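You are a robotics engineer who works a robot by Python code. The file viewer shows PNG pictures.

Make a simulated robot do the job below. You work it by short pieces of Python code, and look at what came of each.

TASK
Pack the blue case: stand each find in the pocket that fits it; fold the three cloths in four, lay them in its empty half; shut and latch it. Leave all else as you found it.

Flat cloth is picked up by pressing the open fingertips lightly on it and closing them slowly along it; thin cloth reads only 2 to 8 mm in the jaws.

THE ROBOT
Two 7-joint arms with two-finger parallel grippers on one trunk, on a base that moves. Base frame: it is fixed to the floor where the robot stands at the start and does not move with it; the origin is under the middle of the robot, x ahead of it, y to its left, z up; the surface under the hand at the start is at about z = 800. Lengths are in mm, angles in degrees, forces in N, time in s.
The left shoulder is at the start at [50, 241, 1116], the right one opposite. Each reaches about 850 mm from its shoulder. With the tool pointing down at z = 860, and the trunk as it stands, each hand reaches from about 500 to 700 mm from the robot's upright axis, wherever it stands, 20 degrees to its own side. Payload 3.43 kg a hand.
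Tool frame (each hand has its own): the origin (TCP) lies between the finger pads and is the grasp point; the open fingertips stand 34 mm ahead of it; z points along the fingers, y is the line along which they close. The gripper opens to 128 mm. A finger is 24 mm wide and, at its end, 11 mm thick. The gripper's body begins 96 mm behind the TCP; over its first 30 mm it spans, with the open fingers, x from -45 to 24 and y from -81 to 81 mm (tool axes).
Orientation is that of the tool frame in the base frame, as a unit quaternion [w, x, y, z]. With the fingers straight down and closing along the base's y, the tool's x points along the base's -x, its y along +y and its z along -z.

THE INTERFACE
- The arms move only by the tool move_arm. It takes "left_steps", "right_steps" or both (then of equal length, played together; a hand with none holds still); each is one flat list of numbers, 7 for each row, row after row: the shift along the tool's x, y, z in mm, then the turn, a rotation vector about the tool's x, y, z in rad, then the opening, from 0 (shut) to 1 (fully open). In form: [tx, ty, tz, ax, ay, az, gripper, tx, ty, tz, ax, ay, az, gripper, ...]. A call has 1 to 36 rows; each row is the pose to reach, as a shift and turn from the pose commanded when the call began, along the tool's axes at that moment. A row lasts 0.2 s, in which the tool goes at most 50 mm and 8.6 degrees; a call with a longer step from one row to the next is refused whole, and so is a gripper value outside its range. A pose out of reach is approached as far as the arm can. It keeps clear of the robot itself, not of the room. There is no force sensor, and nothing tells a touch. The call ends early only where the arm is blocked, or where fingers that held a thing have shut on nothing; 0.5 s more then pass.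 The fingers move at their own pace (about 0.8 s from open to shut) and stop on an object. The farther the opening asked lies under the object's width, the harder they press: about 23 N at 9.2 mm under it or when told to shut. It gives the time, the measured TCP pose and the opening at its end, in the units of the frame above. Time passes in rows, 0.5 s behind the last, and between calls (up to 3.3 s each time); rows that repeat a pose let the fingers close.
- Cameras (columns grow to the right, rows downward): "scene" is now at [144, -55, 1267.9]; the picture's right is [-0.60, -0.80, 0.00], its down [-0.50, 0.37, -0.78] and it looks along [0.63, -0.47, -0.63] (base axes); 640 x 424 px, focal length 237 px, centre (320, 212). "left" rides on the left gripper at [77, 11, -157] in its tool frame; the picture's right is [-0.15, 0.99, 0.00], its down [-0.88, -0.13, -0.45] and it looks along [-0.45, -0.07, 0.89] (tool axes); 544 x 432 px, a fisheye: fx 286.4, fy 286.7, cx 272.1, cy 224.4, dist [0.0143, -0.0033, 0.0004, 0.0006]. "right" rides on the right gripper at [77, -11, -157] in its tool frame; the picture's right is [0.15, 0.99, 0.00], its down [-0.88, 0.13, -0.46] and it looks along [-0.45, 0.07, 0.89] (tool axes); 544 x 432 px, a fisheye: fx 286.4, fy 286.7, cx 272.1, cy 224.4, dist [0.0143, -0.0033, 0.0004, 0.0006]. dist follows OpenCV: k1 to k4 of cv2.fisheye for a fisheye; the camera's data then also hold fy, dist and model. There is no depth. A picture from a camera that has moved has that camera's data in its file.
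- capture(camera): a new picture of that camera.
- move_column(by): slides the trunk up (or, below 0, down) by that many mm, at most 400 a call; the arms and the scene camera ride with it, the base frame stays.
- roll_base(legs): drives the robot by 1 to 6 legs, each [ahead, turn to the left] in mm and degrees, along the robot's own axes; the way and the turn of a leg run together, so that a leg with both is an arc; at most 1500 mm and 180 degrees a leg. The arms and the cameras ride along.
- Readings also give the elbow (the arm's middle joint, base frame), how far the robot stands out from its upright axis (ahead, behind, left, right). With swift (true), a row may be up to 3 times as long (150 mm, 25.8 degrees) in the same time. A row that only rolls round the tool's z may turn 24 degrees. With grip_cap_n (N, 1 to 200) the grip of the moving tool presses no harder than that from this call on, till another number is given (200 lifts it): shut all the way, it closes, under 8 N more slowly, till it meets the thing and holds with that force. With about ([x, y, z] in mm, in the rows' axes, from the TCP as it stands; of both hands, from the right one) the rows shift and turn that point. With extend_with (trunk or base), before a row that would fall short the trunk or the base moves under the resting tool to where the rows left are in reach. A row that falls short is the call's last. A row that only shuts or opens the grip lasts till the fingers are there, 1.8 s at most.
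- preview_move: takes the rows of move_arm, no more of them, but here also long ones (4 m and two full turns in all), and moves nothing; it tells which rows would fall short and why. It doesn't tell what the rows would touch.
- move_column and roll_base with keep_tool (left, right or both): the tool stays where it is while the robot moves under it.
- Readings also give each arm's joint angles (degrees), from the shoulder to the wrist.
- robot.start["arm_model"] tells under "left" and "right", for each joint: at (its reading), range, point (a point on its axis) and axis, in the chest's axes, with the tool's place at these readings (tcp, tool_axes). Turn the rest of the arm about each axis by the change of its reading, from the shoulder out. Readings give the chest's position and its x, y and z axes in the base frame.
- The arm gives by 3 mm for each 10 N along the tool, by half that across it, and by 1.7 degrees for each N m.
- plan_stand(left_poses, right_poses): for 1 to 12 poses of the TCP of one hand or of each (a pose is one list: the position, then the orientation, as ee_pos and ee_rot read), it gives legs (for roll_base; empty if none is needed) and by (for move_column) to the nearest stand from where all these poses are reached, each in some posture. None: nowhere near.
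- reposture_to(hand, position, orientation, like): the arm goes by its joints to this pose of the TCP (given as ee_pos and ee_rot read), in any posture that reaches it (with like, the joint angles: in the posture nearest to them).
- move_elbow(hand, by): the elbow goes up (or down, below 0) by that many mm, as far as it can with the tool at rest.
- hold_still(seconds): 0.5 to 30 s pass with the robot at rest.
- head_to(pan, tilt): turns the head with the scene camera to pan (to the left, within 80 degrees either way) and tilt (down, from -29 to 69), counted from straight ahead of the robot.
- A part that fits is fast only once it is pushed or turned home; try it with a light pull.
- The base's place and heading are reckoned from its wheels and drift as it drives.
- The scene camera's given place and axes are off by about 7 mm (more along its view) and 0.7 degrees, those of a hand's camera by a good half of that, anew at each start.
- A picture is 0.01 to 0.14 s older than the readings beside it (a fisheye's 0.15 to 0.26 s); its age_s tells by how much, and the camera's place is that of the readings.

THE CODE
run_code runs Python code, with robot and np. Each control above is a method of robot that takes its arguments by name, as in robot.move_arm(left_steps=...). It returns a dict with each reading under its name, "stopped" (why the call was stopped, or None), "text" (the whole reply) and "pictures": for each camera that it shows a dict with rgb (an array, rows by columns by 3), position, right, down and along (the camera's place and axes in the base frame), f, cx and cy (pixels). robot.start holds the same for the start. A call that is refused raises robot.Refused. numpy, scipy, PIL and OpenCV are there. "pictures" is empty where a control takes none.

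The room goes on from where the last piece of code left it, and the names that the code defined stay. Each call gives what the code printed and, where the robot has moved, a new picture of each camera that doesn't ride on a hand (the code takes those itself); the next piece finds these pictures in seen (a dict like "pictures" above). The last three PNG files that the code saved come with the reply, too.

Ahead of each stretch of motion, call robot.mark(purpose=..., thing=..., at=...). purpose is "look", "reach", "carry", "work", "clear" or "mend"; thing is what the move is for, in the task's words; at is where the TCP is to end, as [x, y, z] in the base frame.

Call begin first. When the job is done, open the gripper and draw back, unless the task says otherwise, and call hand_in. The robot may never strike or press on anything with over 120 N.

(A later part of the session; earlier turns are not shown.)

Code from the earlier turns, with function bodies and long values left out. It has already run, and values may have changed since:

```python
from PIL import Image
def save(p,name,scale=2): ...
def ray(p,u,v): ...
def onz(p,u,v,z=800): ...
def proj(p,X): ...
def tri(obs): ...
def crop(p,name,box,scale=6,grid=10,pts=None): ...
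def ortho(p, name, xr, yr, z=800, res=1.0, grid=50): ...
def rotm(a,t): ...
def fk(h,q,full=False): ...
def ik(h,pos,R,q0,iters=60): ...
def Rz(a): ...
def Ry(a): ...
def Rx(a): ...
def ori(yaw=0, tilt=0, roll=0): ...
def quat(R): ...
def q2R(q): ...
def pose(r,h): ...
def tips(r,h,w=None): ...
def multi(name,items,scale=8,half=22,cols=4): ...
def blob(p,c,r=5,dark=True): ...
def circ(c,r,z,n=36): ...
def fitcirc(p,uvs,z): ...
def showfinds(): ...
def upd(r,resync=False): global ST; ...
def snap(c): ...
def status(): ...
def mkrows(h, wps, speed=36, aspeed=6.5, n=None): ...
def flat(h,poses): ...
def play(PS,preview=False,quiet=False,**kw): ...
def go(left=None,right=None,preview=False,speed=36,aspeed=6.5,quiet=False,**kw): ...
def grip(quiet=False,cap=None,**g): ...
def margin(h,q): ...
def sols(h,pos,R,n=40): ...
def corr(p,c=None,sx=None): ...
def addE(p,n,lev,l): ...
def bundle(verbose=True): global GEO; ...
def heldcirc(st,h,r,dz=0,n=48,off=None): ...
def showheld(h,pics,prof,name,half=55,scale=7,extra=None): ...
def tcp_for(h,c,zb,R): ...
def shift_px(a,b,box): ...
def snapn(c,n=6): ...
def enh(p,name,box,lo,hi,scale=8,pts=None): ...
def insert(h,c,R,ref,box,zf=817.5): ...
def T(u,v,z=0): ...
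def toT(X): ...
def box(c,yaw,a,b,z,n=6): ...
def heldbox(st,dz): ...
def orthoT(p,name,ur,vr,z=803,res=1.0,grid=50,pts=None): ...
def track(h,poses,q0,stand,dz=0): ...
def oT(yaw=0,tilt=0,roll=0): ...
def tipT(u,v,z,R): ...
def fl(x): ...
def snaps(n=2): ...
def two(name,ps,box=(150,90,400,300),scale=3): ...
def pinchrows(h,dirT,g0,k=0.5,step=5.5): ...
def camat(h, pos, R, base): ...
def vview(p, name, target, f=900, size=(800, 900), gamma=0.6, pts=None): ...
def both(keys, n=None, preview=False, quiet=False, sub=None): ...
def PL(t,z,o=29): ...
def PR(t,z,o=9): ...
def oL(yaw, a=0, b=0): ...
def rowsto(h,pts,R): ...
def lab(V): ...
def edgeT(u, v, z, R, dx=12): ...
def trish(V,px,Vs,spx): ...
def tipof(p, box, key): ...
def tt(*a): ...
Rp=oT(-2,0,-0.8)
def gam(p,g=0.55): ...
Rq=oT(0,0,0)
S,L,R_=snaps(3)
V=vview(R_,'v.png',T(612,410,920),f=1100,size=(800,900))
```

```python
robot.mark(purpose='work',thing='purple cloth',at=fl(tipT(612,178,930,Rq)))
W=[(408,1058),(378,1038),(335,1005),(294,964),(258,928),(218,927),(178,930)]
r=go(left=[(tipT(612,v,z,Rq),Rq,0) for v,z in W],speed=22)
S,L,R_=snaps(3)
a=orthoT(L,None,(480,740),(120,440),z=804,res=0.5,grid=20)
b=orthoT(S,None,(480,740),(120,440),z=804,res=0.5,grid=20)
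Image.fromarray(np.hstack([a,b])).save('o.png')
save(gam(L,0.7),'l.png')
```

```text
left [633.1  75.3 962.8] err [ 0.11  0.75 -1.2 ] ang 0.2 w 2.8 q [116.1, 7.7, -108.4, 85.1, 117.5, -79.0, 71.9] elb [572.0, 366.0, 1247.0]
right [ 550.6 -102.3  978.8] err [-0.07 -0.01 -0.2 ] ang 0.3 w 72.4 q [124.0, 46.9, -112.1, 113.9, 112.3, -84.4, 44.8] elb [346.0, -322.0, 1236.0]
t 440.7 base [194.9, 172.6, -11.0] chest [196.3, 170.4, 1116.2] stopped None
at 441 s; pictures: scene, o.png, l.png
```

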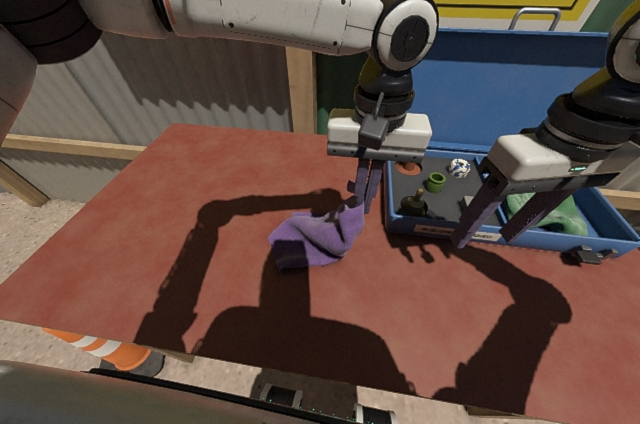

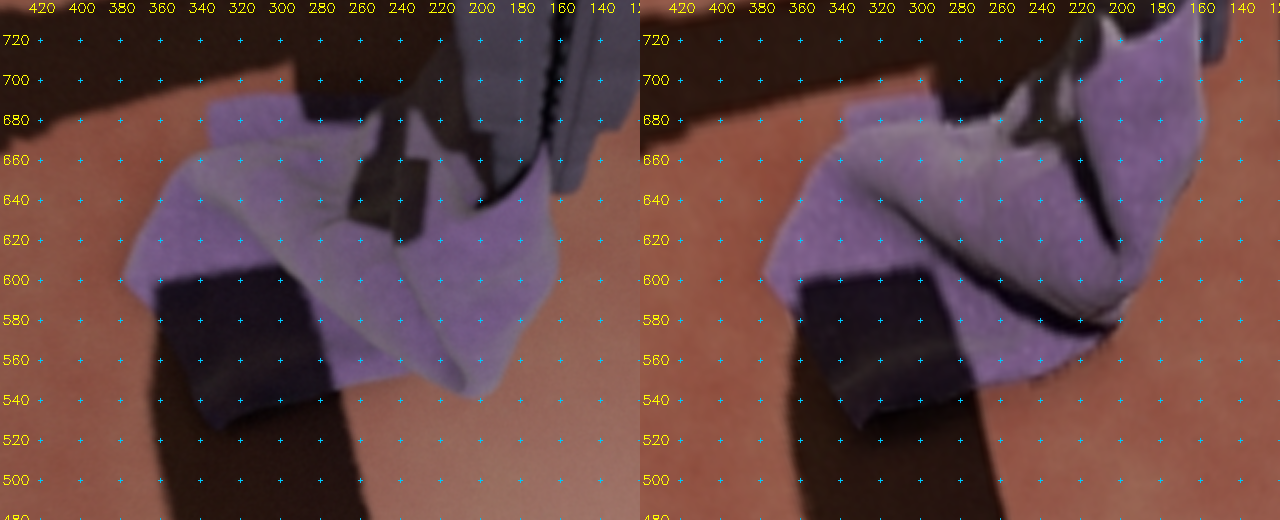

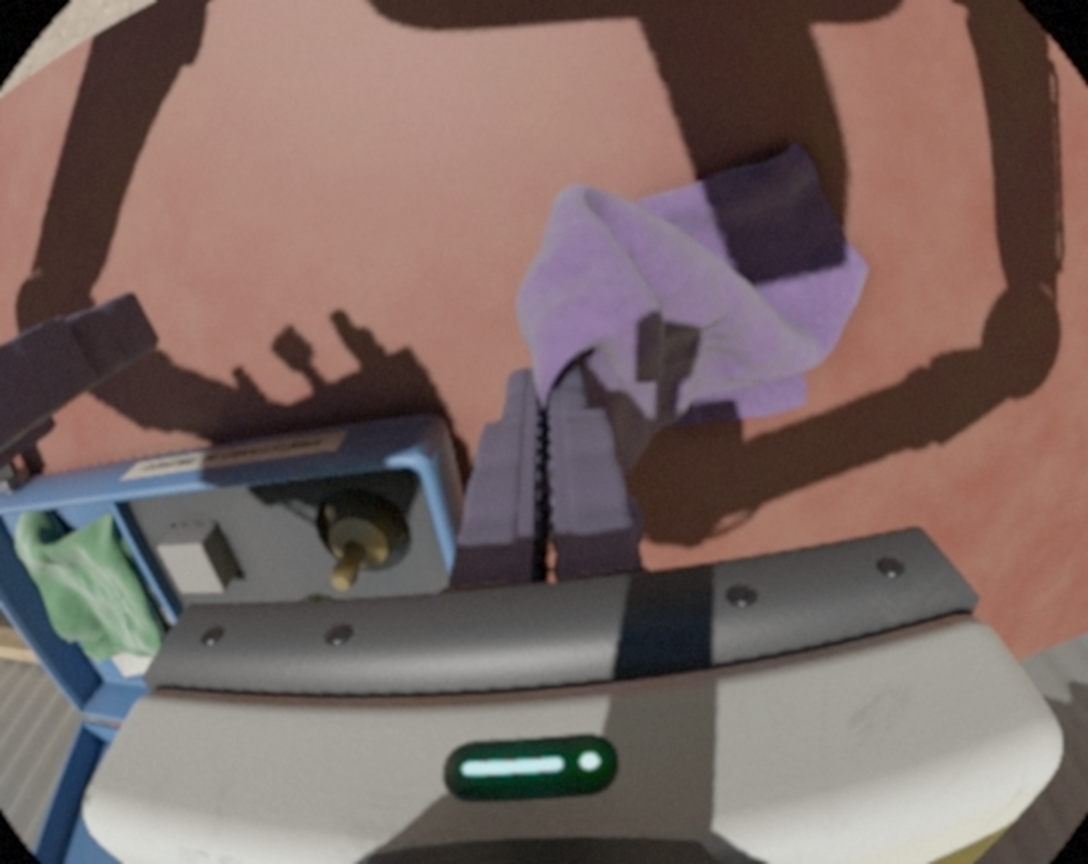

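```python
S,L,R_=snaps(6)
crop(gam(S,0.6),'c.png',(255,170,395,285),scale=8)
crop(gam(L,0.6),'c2.png',(245,55,450,250),scale=5)
V=vview(R_,'v.png',T(612,250,850),f=1300,size=(1000,800))
```

```text
at 441 s; pictures: c.png, c2.png, v.png
```

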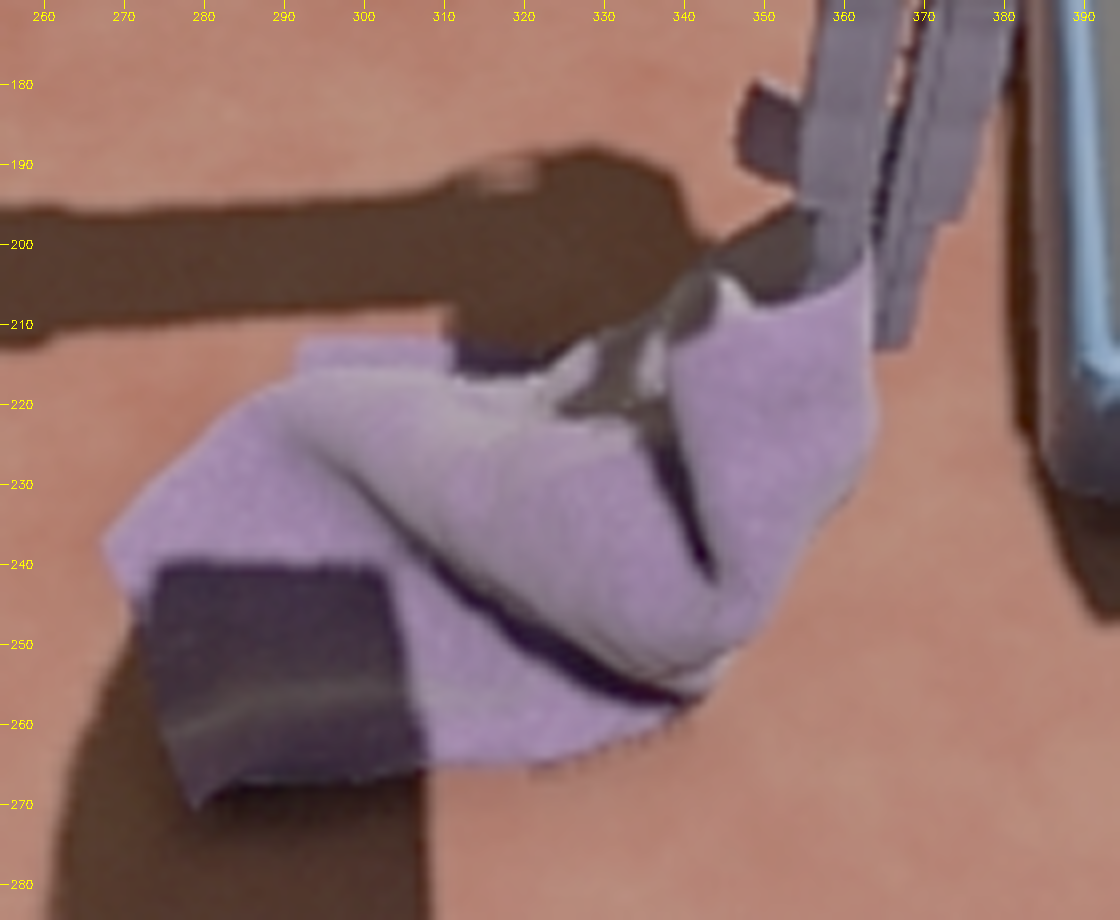

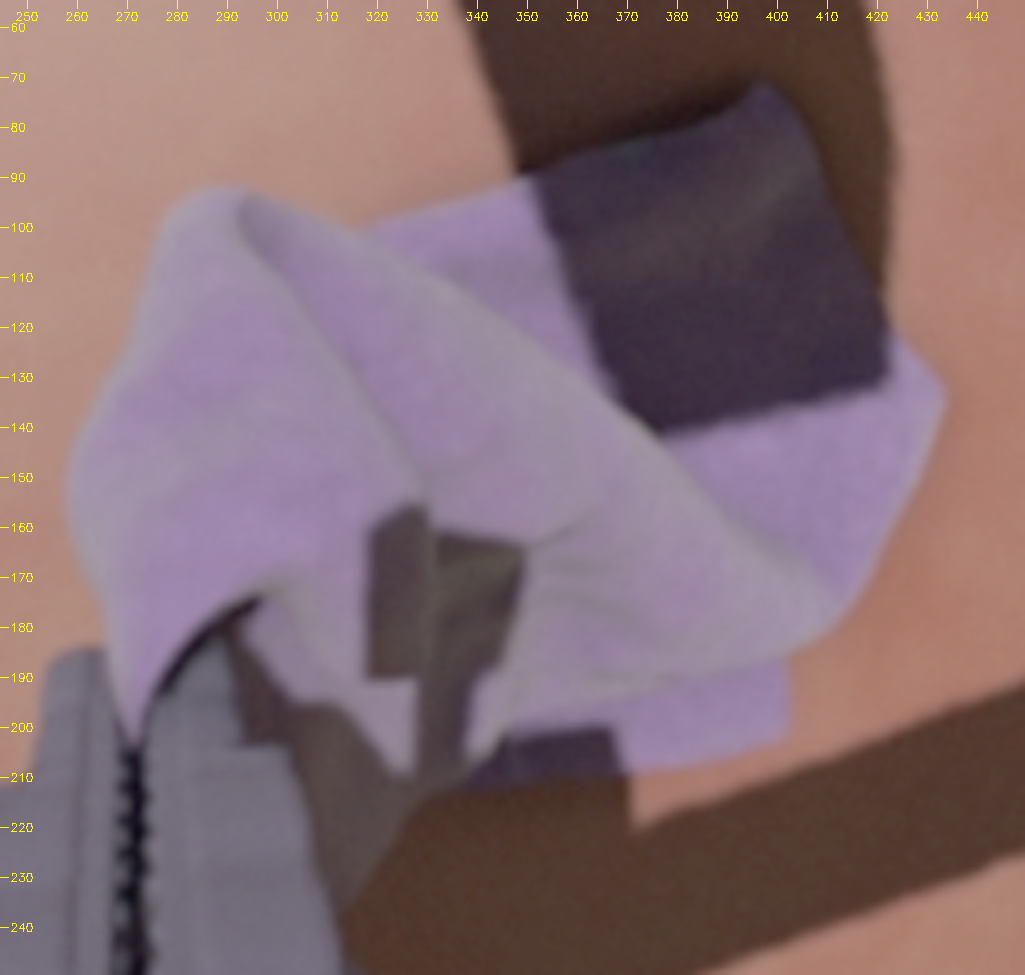

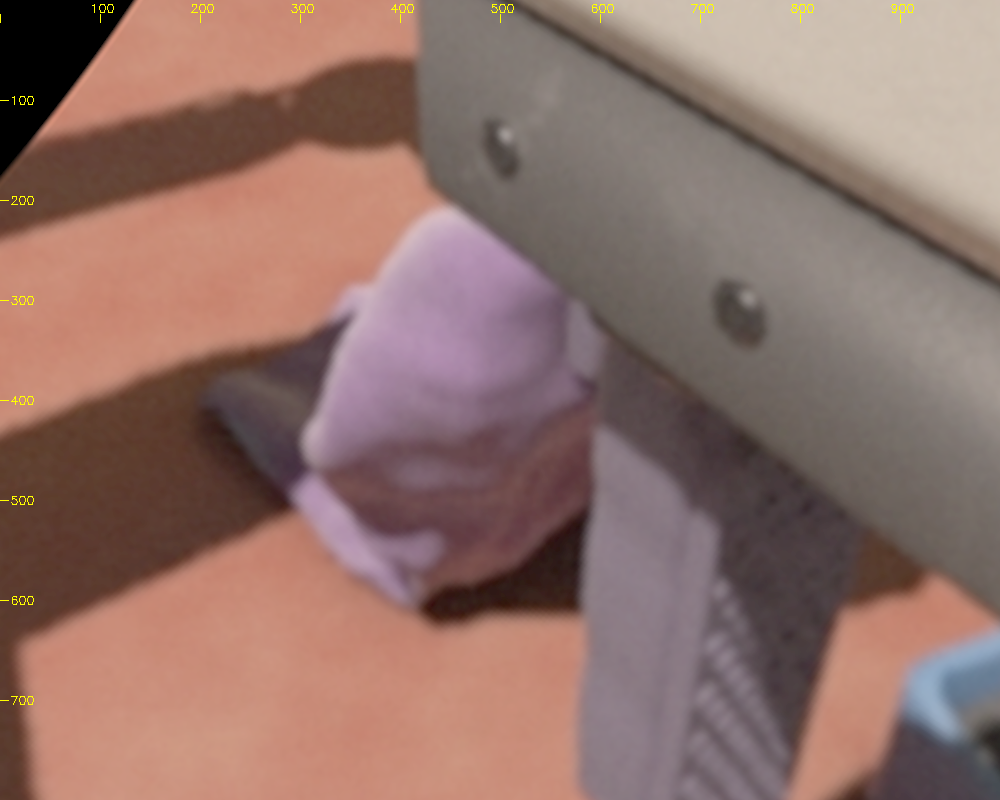

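```python
tt((S,267.5,237.5),(L,434,135))
tt((S,279,270),(L,397,71))
tt((S,292,212),(L,402,201))
tt((S,344.5,203.5),(L,297,173))
tt((S,342,243),(L,294,99))
tt((S,324,221),(L,350,163))
tt((S,334,221),(L,329,155))
tt((S,339,212),(L,318,190))
tt((S,328,212),(L,339,205))
tt((S,288,219),(L,409,181))
a=vview(S,None,T(630,215,880),f=2400,size=(700,700),gamma=0.45)['rgb']
b=vview(L,None,T(630,215,880),f=1200,size=(700,700),gamma=0.45)['rgb']
Image.fromarray(np.hstack([a,b])).save('v.png')
```

```text
[603.  378.  796.6] [4.7, 4.7]
[525.3 329.9 799.7] [3.9, 3.9]
[693.2 340.3 786.2] [3.0, 3.0]
[587.5 203.2 952.2] [5.0, 5.0]
[545.1 205.3 896.6] [0.6, 0.6]
[606.9 247.4 875.1] [3.0, 3.0]
[592.1 225.9 897. ] [2.1, 2.1]
[626.9 217.4 882.7] [0.6, 0.6]
[667.9 244.6 830.5] [1.6, 1.6]
[659.5 342.  800.2] [3.9, 3.9]
at 441 s; pictures: v.png
```

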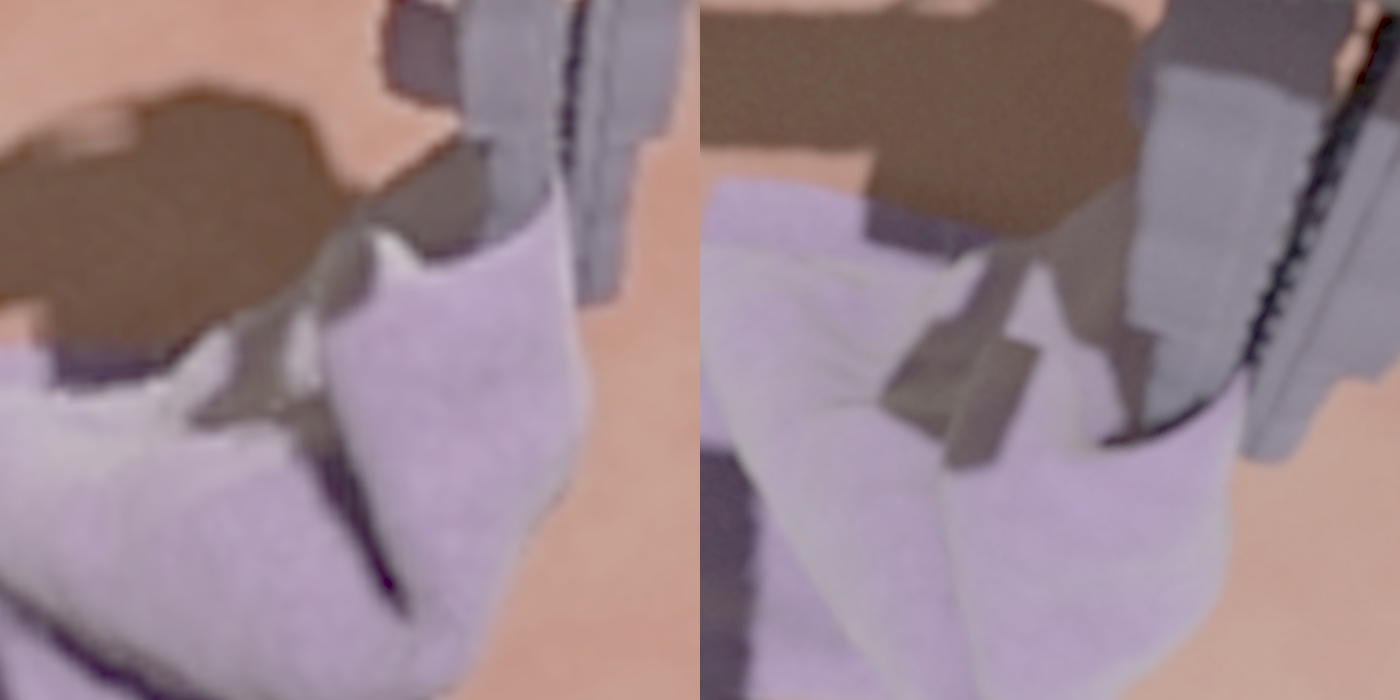

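```python
keys=[((592,142,902),oT(-4),0,(555,-85,950),oT(13),72),
      ((568,102,868),oT(-9),0,(552,-140,955),oT(11),72),
      ((550,64,845),oT(-12),0,(550,-175,958),oT(10),72),
      ((542,38,840),oT(-13),0,(550,-190,960),oT(10),72)]
r=both(keys,preview=True,sub=24)
```

```text
gap [209, 221, 232, 242, 252, 259, 263, 263, 257]
9 rows; every row is in reach
at 441 s; pictures: scene
```

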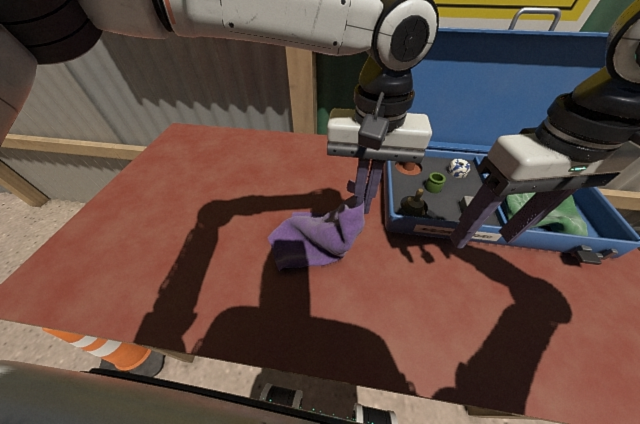

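```python
robot.mark(purpose='mend',thing='purple cloth',at=fl(tipT(542,38,840,oT(-13))))
r=both(keys,sub=22)
S,L,R_=snaps(4)
a=orthoT(L,None,(430,730),(0,380),z=805,res=0.55,grid=20)
b=orthoT(S,None,(430,730),(0,380),z=805,res=0.55,grid=20)
Image.fromarray((255*(np.hstack([a,b])/255.)**0.7).astype(np.uint8)).save('o.png')
save(gam(L,0.7),'l.png')
```

```text
left [541.1 -51.9 873. ] err [ 0.26  0.08 -1.  ] ang 0.3 w 2.8 q [106.8, -16.9, -109.7, 73.5, 113.3, -72.0, 72.3] elb [546.0, 237.0, 1193.0]
right [ 510.8 -278.7  994.1] err [-0.3  -0.53  0.1 ] ang 0.2 w 72.4 q [129.7, 72.7, -115.2, 108.4, 104.9, -98.7, 22.6] elb [231.0, -378.0, 1179.0]
t 443.3 base [194.9, 172.5, -11.0] chest [196.3, 170.4, 1115.5] stopped None
at 443 s; pictures: scene, o.png, l.png
```

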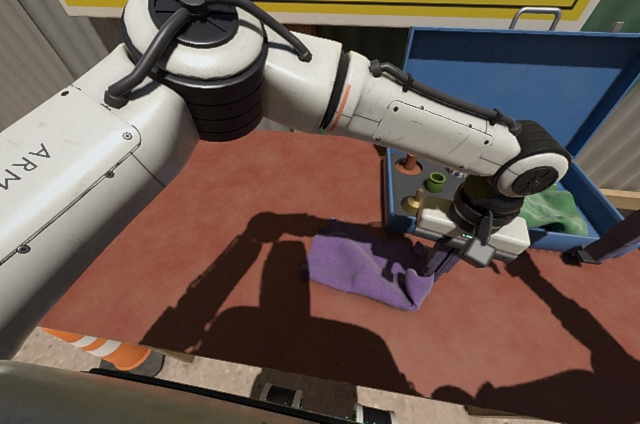

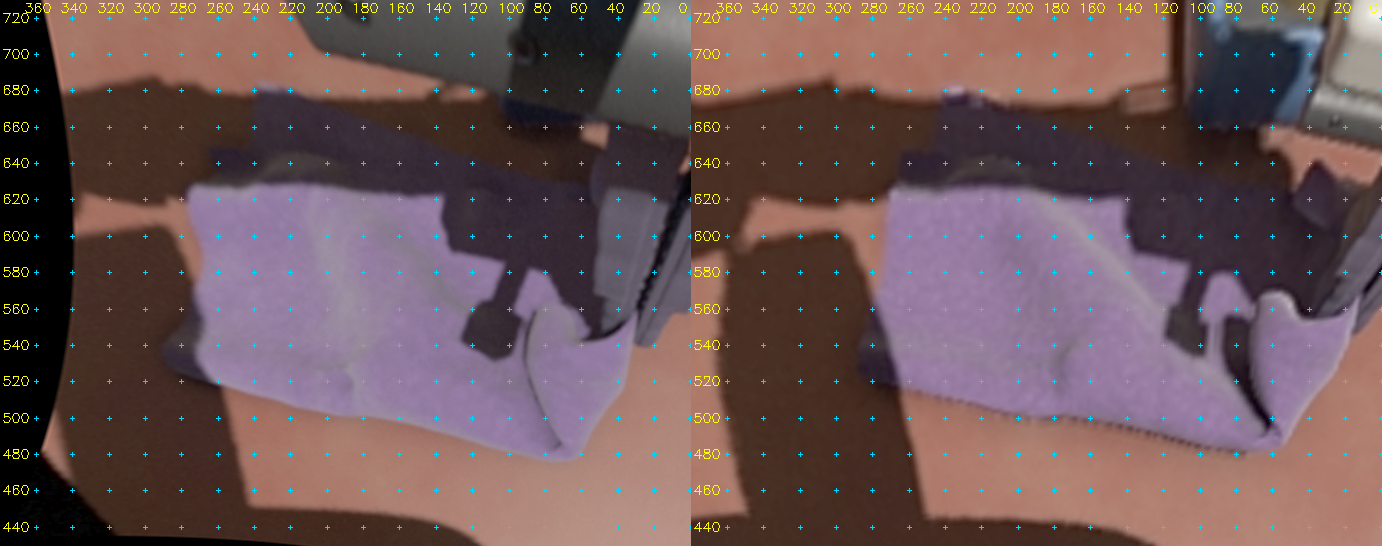

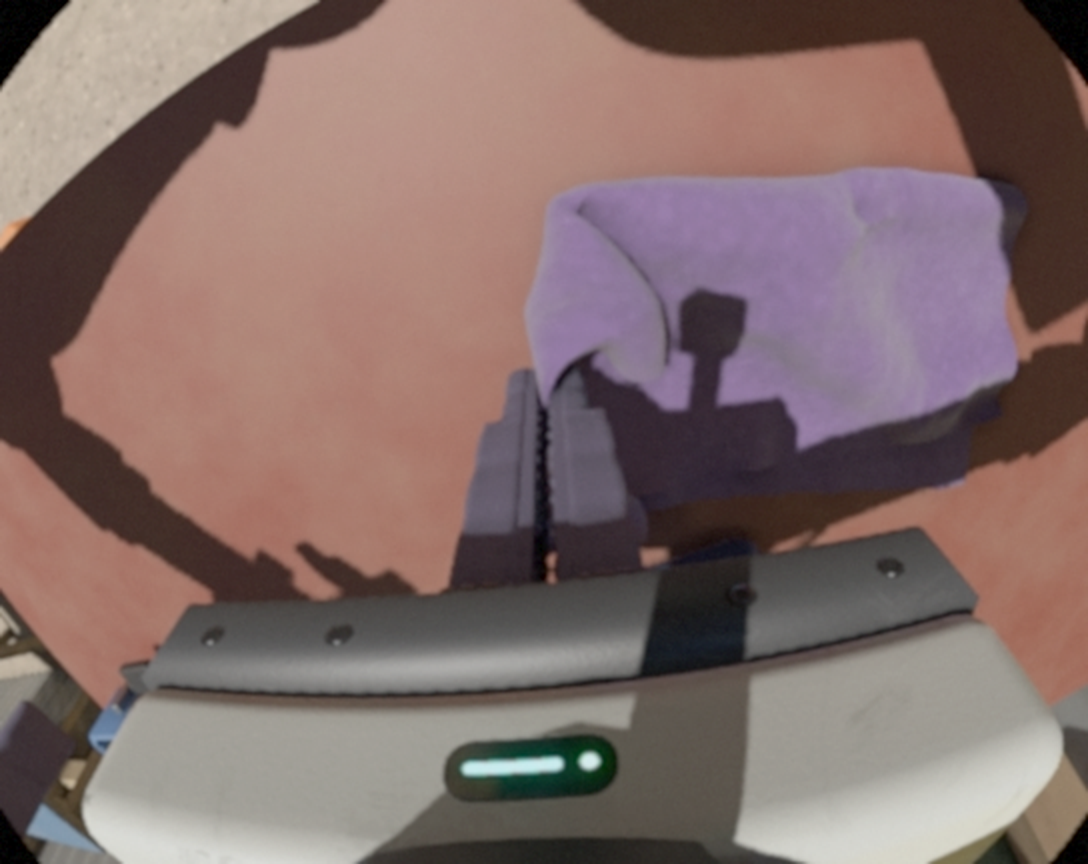

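```python
E=np.array([597.,269.]);e_=np.array([np.sin(np.radians(13)),np.cos(np.radians(13))]);Rf=oT(-13)
def sp(s,h,off=0):
    q=E-s*e_+off*np.array([e_[1],-e_[0]]);return (q[0],q[1],801.3+h)
print(sp(237,39))
robot.mark(purpose='work',thing='purple cloth',at=fl(tipT(*sp(53,27),Rf)))
r=go(left=[(tipT(*sp(s,h),Rf),Rf,0) for s,h in[(220,63),(192,81),(156,82),(122,68)]],speed=18)
S,L,R_=snaps(4)
a=orthoT(L,None,(430,730),(0,380),z=805,res=0.55,grid=20)
b=orthoT(S,None,(430,730),(0,380),z=805,res=0.55,grid=20)
Image.fromarray((255*(np.hstack([a,b])/255.)**0.7).astype(np.uint8)).save('o.png')
save(gam(L,0.7),'l.png')
V=vview(R_,'v.png',T(580,160,830),f=1600,size=(900,700))
```

```text
(np.float64(543.686600120504), np.float64(38.07429464589924), 840.3)
left [587.1  54.9 902.1] err [ 0.58  0.84 -1.2 ] ang 0.2 w 2.8 q [111.3, 4.0, -109.7, 92.1, 111.5, -72.3, 69.6] elb [579.0, 344.0, 1222.0]
right [ 510.8 -278.4  993.9] err [-0.3  -0.23 -0.1 ] ang 0.1 w 72.4 q [129.7, 72.6, -115.2, 108.5, 104.9, -98.7, 22.7] elb [232.0, -378.0, 1179.0]
t 445.4 base [194.9, 172.5, -11.0] chest [196.3, 170.2, 1115.6] stopped None
at 446 s; pictures: scene, o.png, l.png, v.png
```

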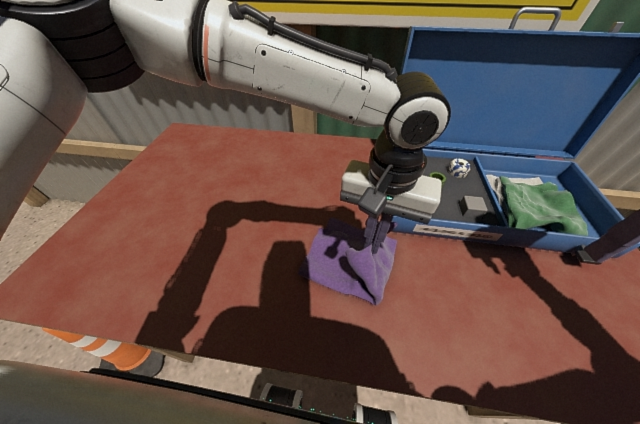

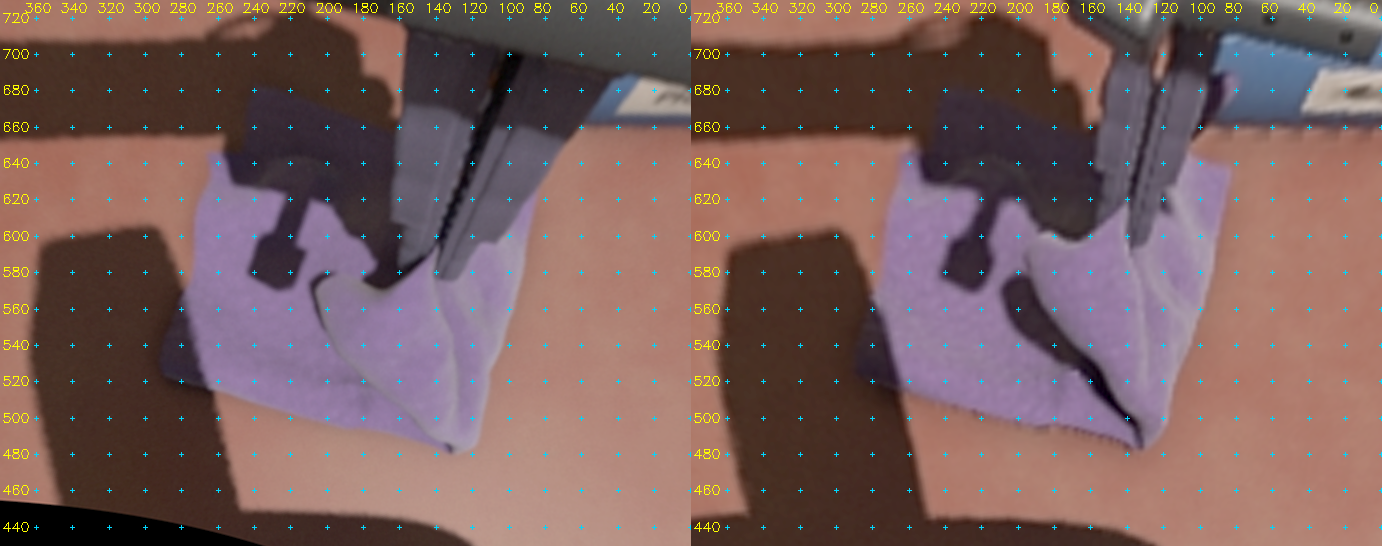

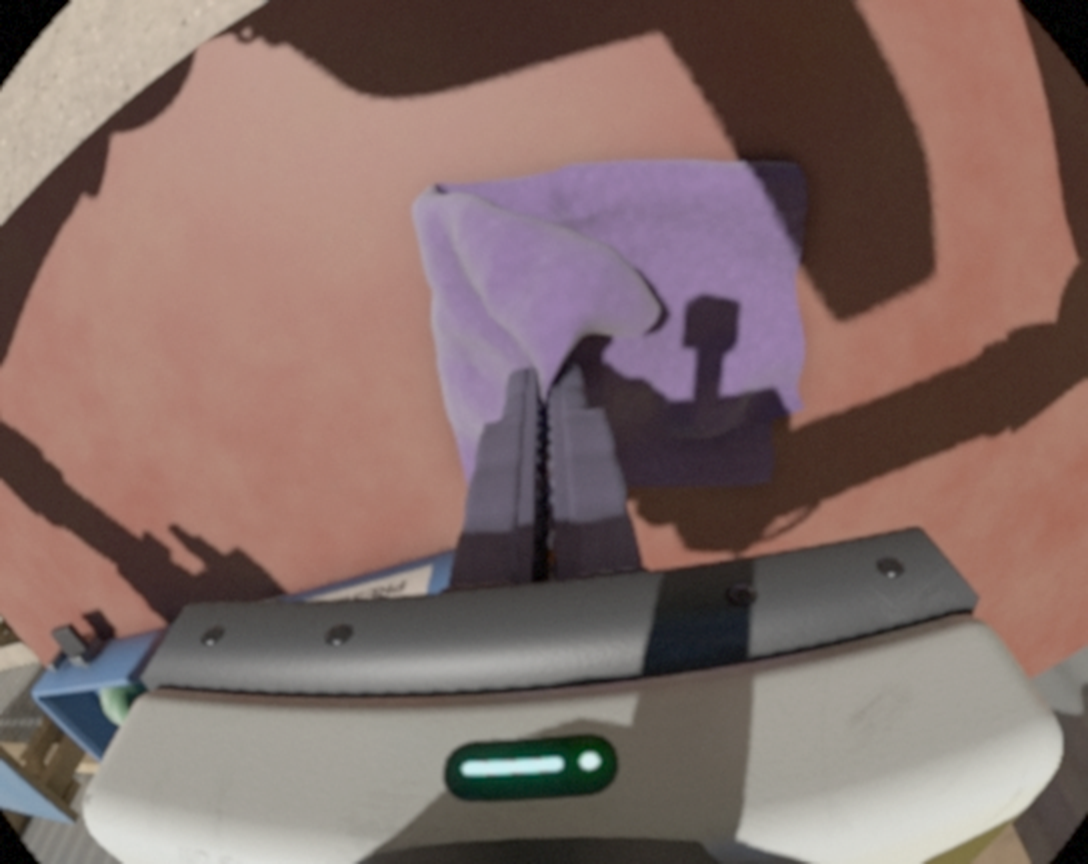

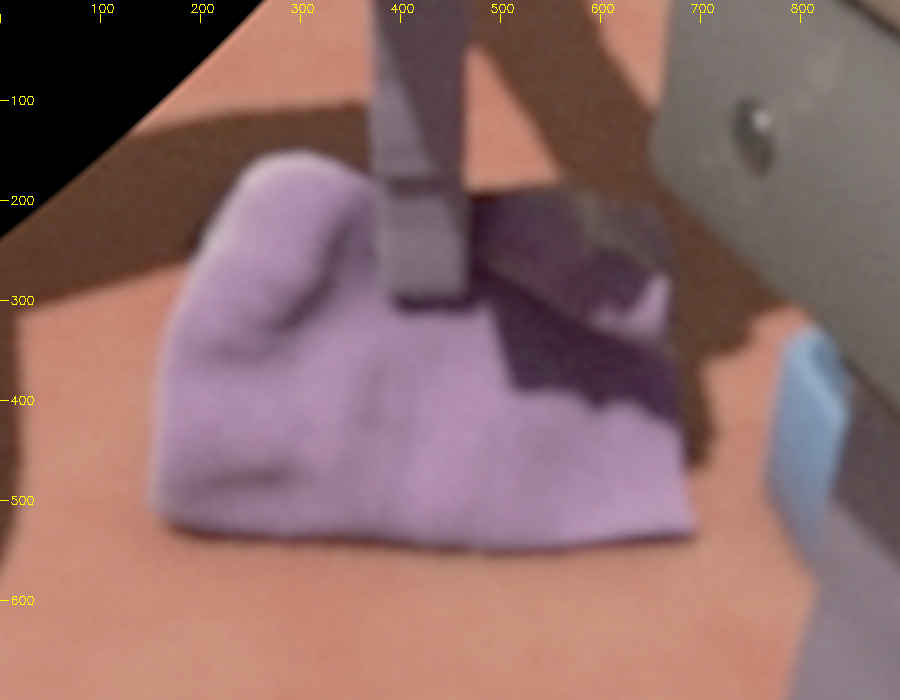

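```python
r=go(left=[(tipT(*sp(s,h),Rf),Rf,0) for s,h in[(92,52),(68,38),(54,27)]],speed=16)
S,L,R_=snaps(4)
a=orthoT(L,None,(450,720),(60,330),z=812,res=0.4,grid=20)
b=orthoT(S,None,(450,720),(60,330),z=812,res=0.4,grid=20)
Image.fromarray((255*(np.hstack([a,b])/255.)**0.7).astype(np.uint8)).save('o.png')
save(gam(L,0.7),'l.png')
V=vview(R_,'v.png',T(580,190,820),f=1800,size=(900,700))
```

```text
left [612.4 117.3 861.5] err [-0.15  0.41 -0.8 ] ang 0.1 w 2.8 q [109.1, 13.8, -115.5, 99.3, 106.2, -67.4, 66.6] elb [588.0, 397.0, 1207.0]
right [ 510.7 -278.5  993.9] err [-0.4  -0.33 -0.1 ] ang 0.1 w 72.4 q [129.8, 72.6, -115.2, 108.4, 104.9, -98.8, 22.7] elb [232.0, -378.0, 1179.0]
t 447.0 base [194.9, 172.5, -11.0] chest [196.2, 170.2, 1115.3] stopped None
at 447 s; pictures: scene, o.png, l.png, v.png
```

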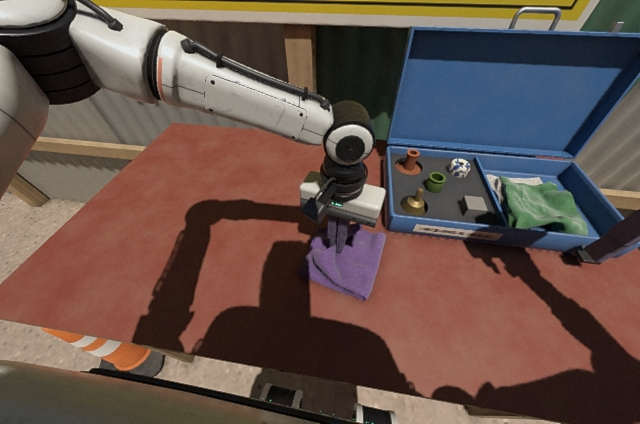

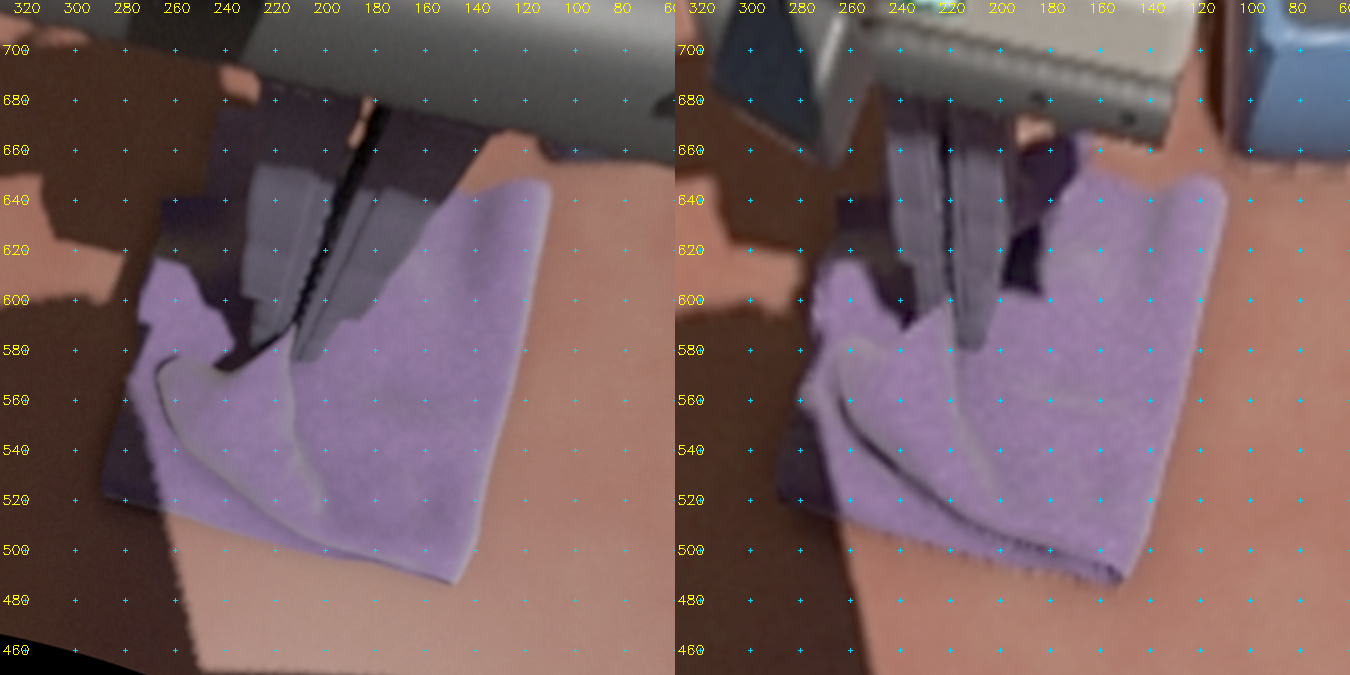

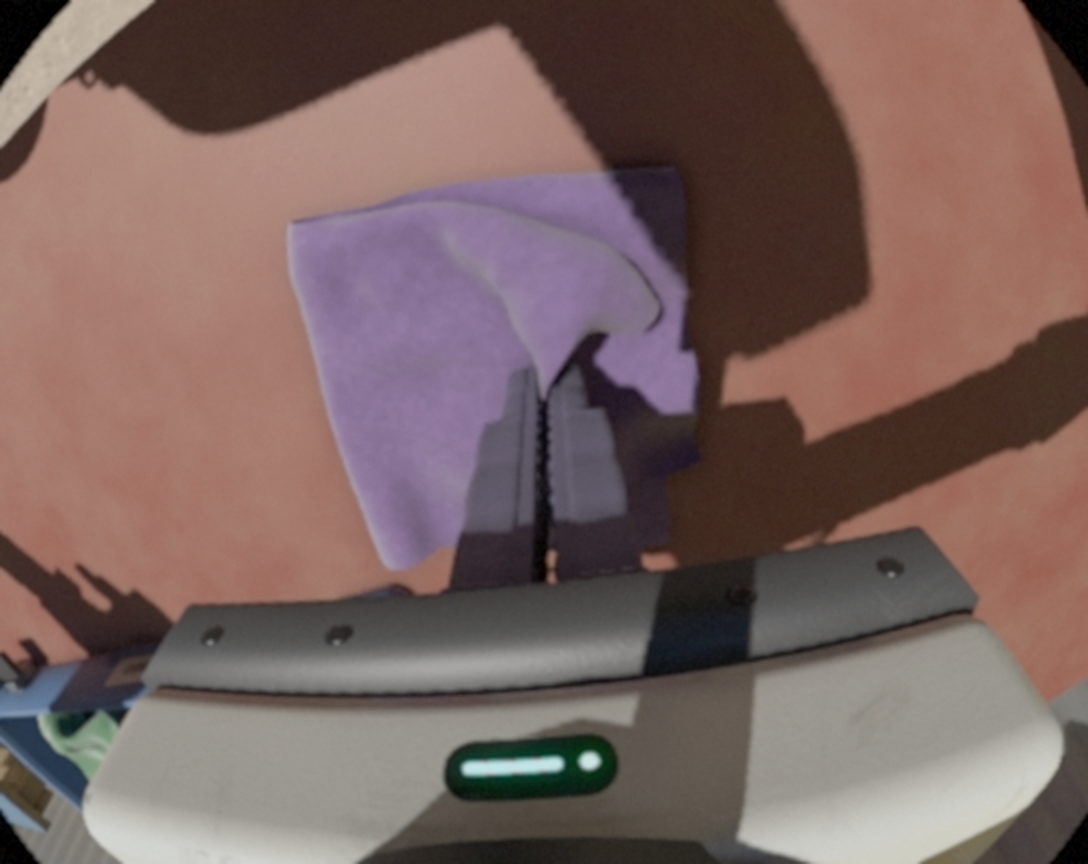

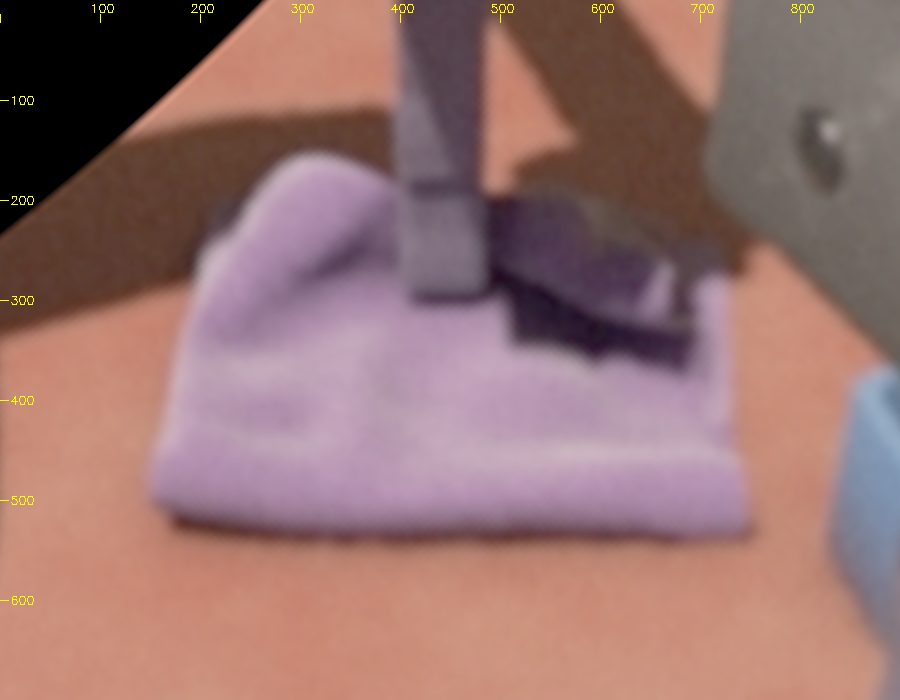

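```python
robot.mark(purpose='clear',thing='purple cloth',at=fl(tipT(*sp(8,95),Rf)))
rows=[(48,25,12),(41,22,26),(33,20,42),(25,20,58),(18,22,72),(14,40,74),(10,68,74),(8,95,74)]
r=play({'left':[(tipT(*sp(s,h),Rf),Rf,g) for s,h,g in rows]})
S,L,R_=snaps(4)
a=orthoT(L,None,(450,720),(60,330),z=810,res=0.4,grid=20)
b=orthoT(S,None,(450,720),(60,330),z=810,res=0.4,grid=20)
Image.fromarray((255*(np.hstack([a,b])/255.)**0.6).astype(np.uint8)).save('o.png')
save(gam(L,0.6),'l.png')
V=vview(R_,'v.png',T(580,190,820),f=1800,size=(900,700))
```

```text
left [630.4 159.7 930.1] err [ 0.25  0.31 -0.2 ] ang 0.3 w 75.0 q [116.1, 22.7, -112.3, 101.8, 111.8, -74.6, 60.0] elb [573.0, 447.0, 1237.0]
right [ 510.8 -278.5  993.9] err [-0.3  -0.33 -0.1 ] ang 0.1 w 72.4 q [129.8, 72.6, -115.2, 108.4, 104.9, -98.8, 22.7] elb [232.0, -378.0, 1179.0]
t 449.3 base [194.9, 172.5, -11.0] chest [196.3, 170.2, 1115.2] stopped None
at 449 s; pictures: scene, o.png, l.png, v.png
```

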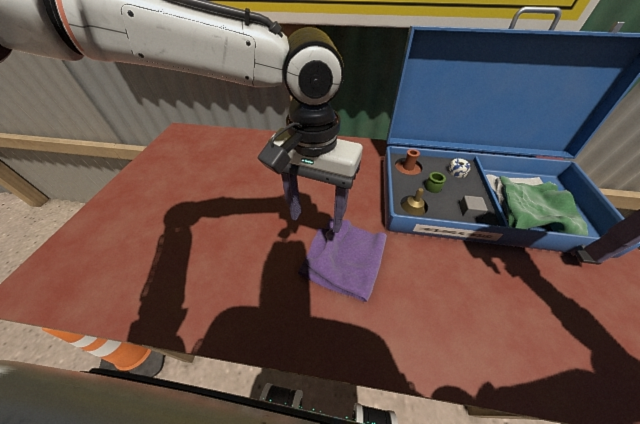

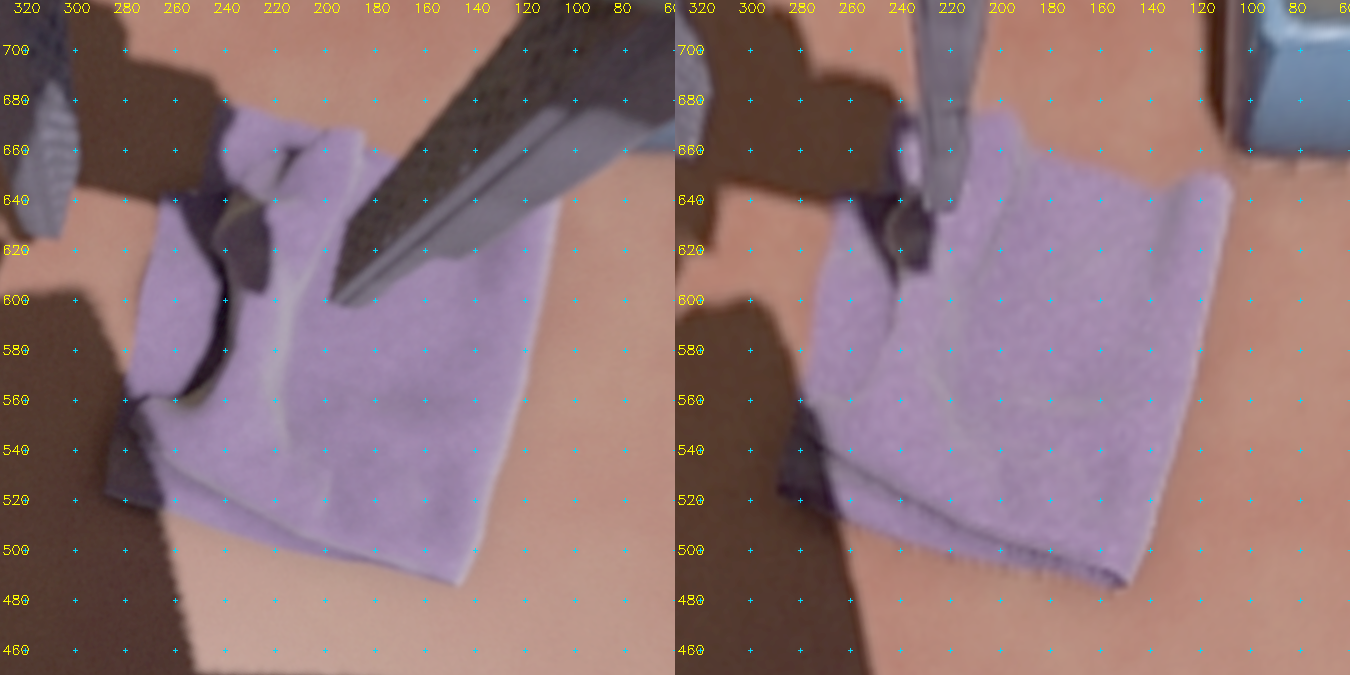

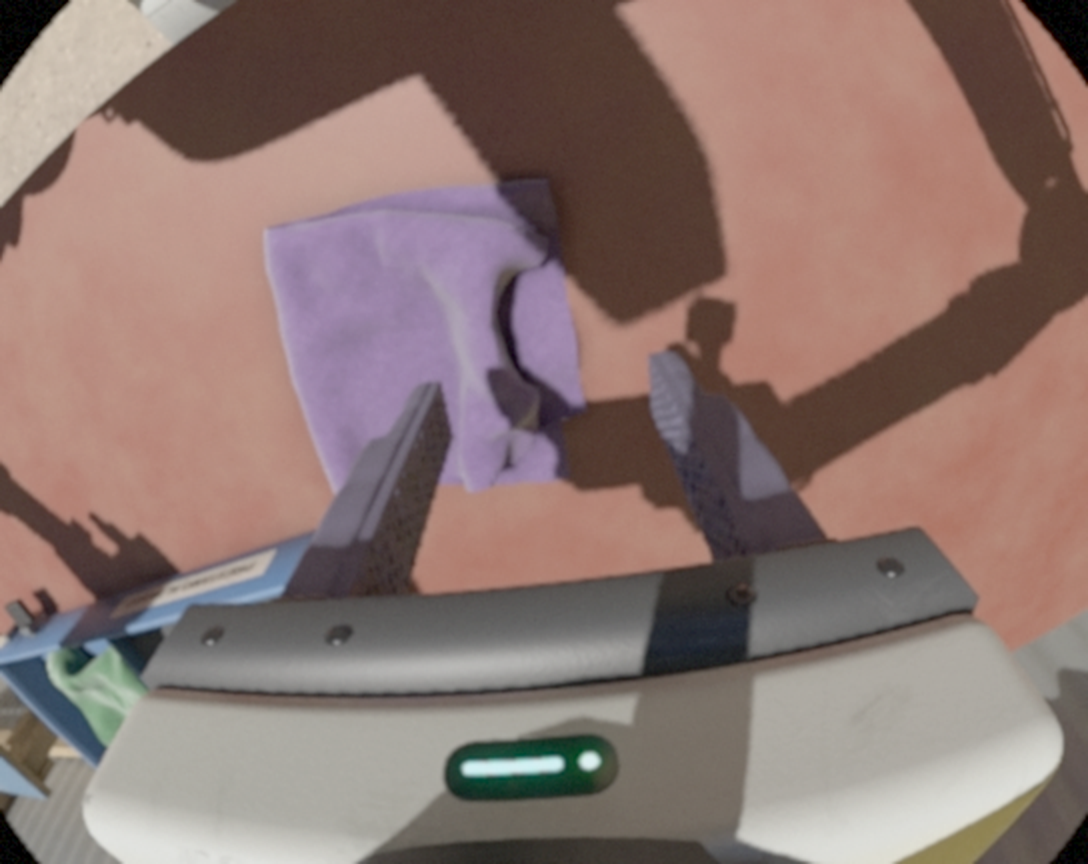

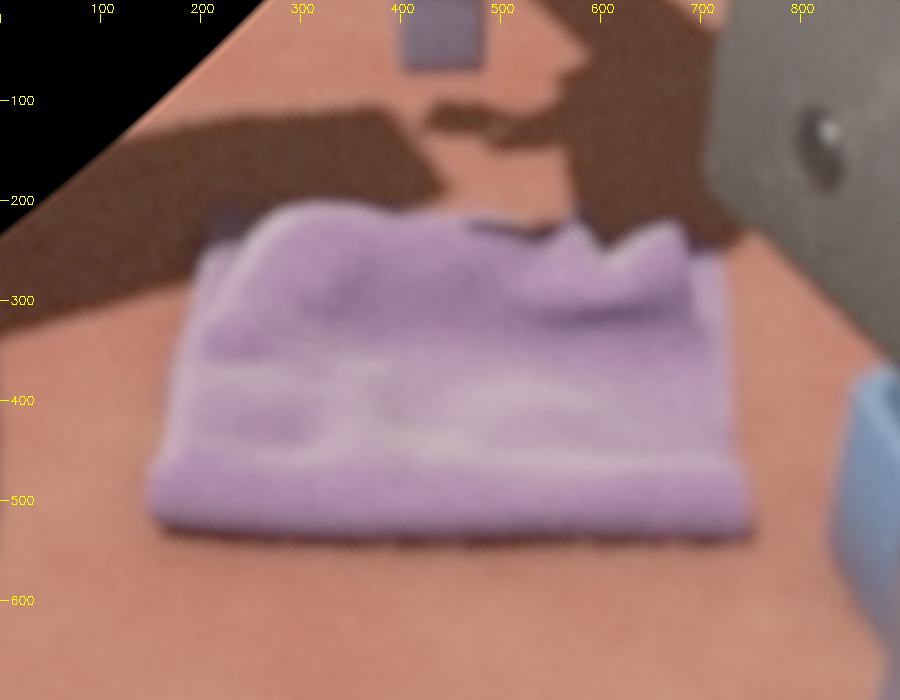

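```python
S,L,R_=snaps(8)
crop(gam(L,0.55),'c.png',(190,80,310,255),scale=6)
crop(gam(S,0.55),'c2.png',(295,210,395,305),scale=10,grid=5)
print(toT(np.array(corr(L)['position'])))
```

```text
[ 519.2   288.56 1091.28]
at 449 s; pictures: c.png, c2.png
```

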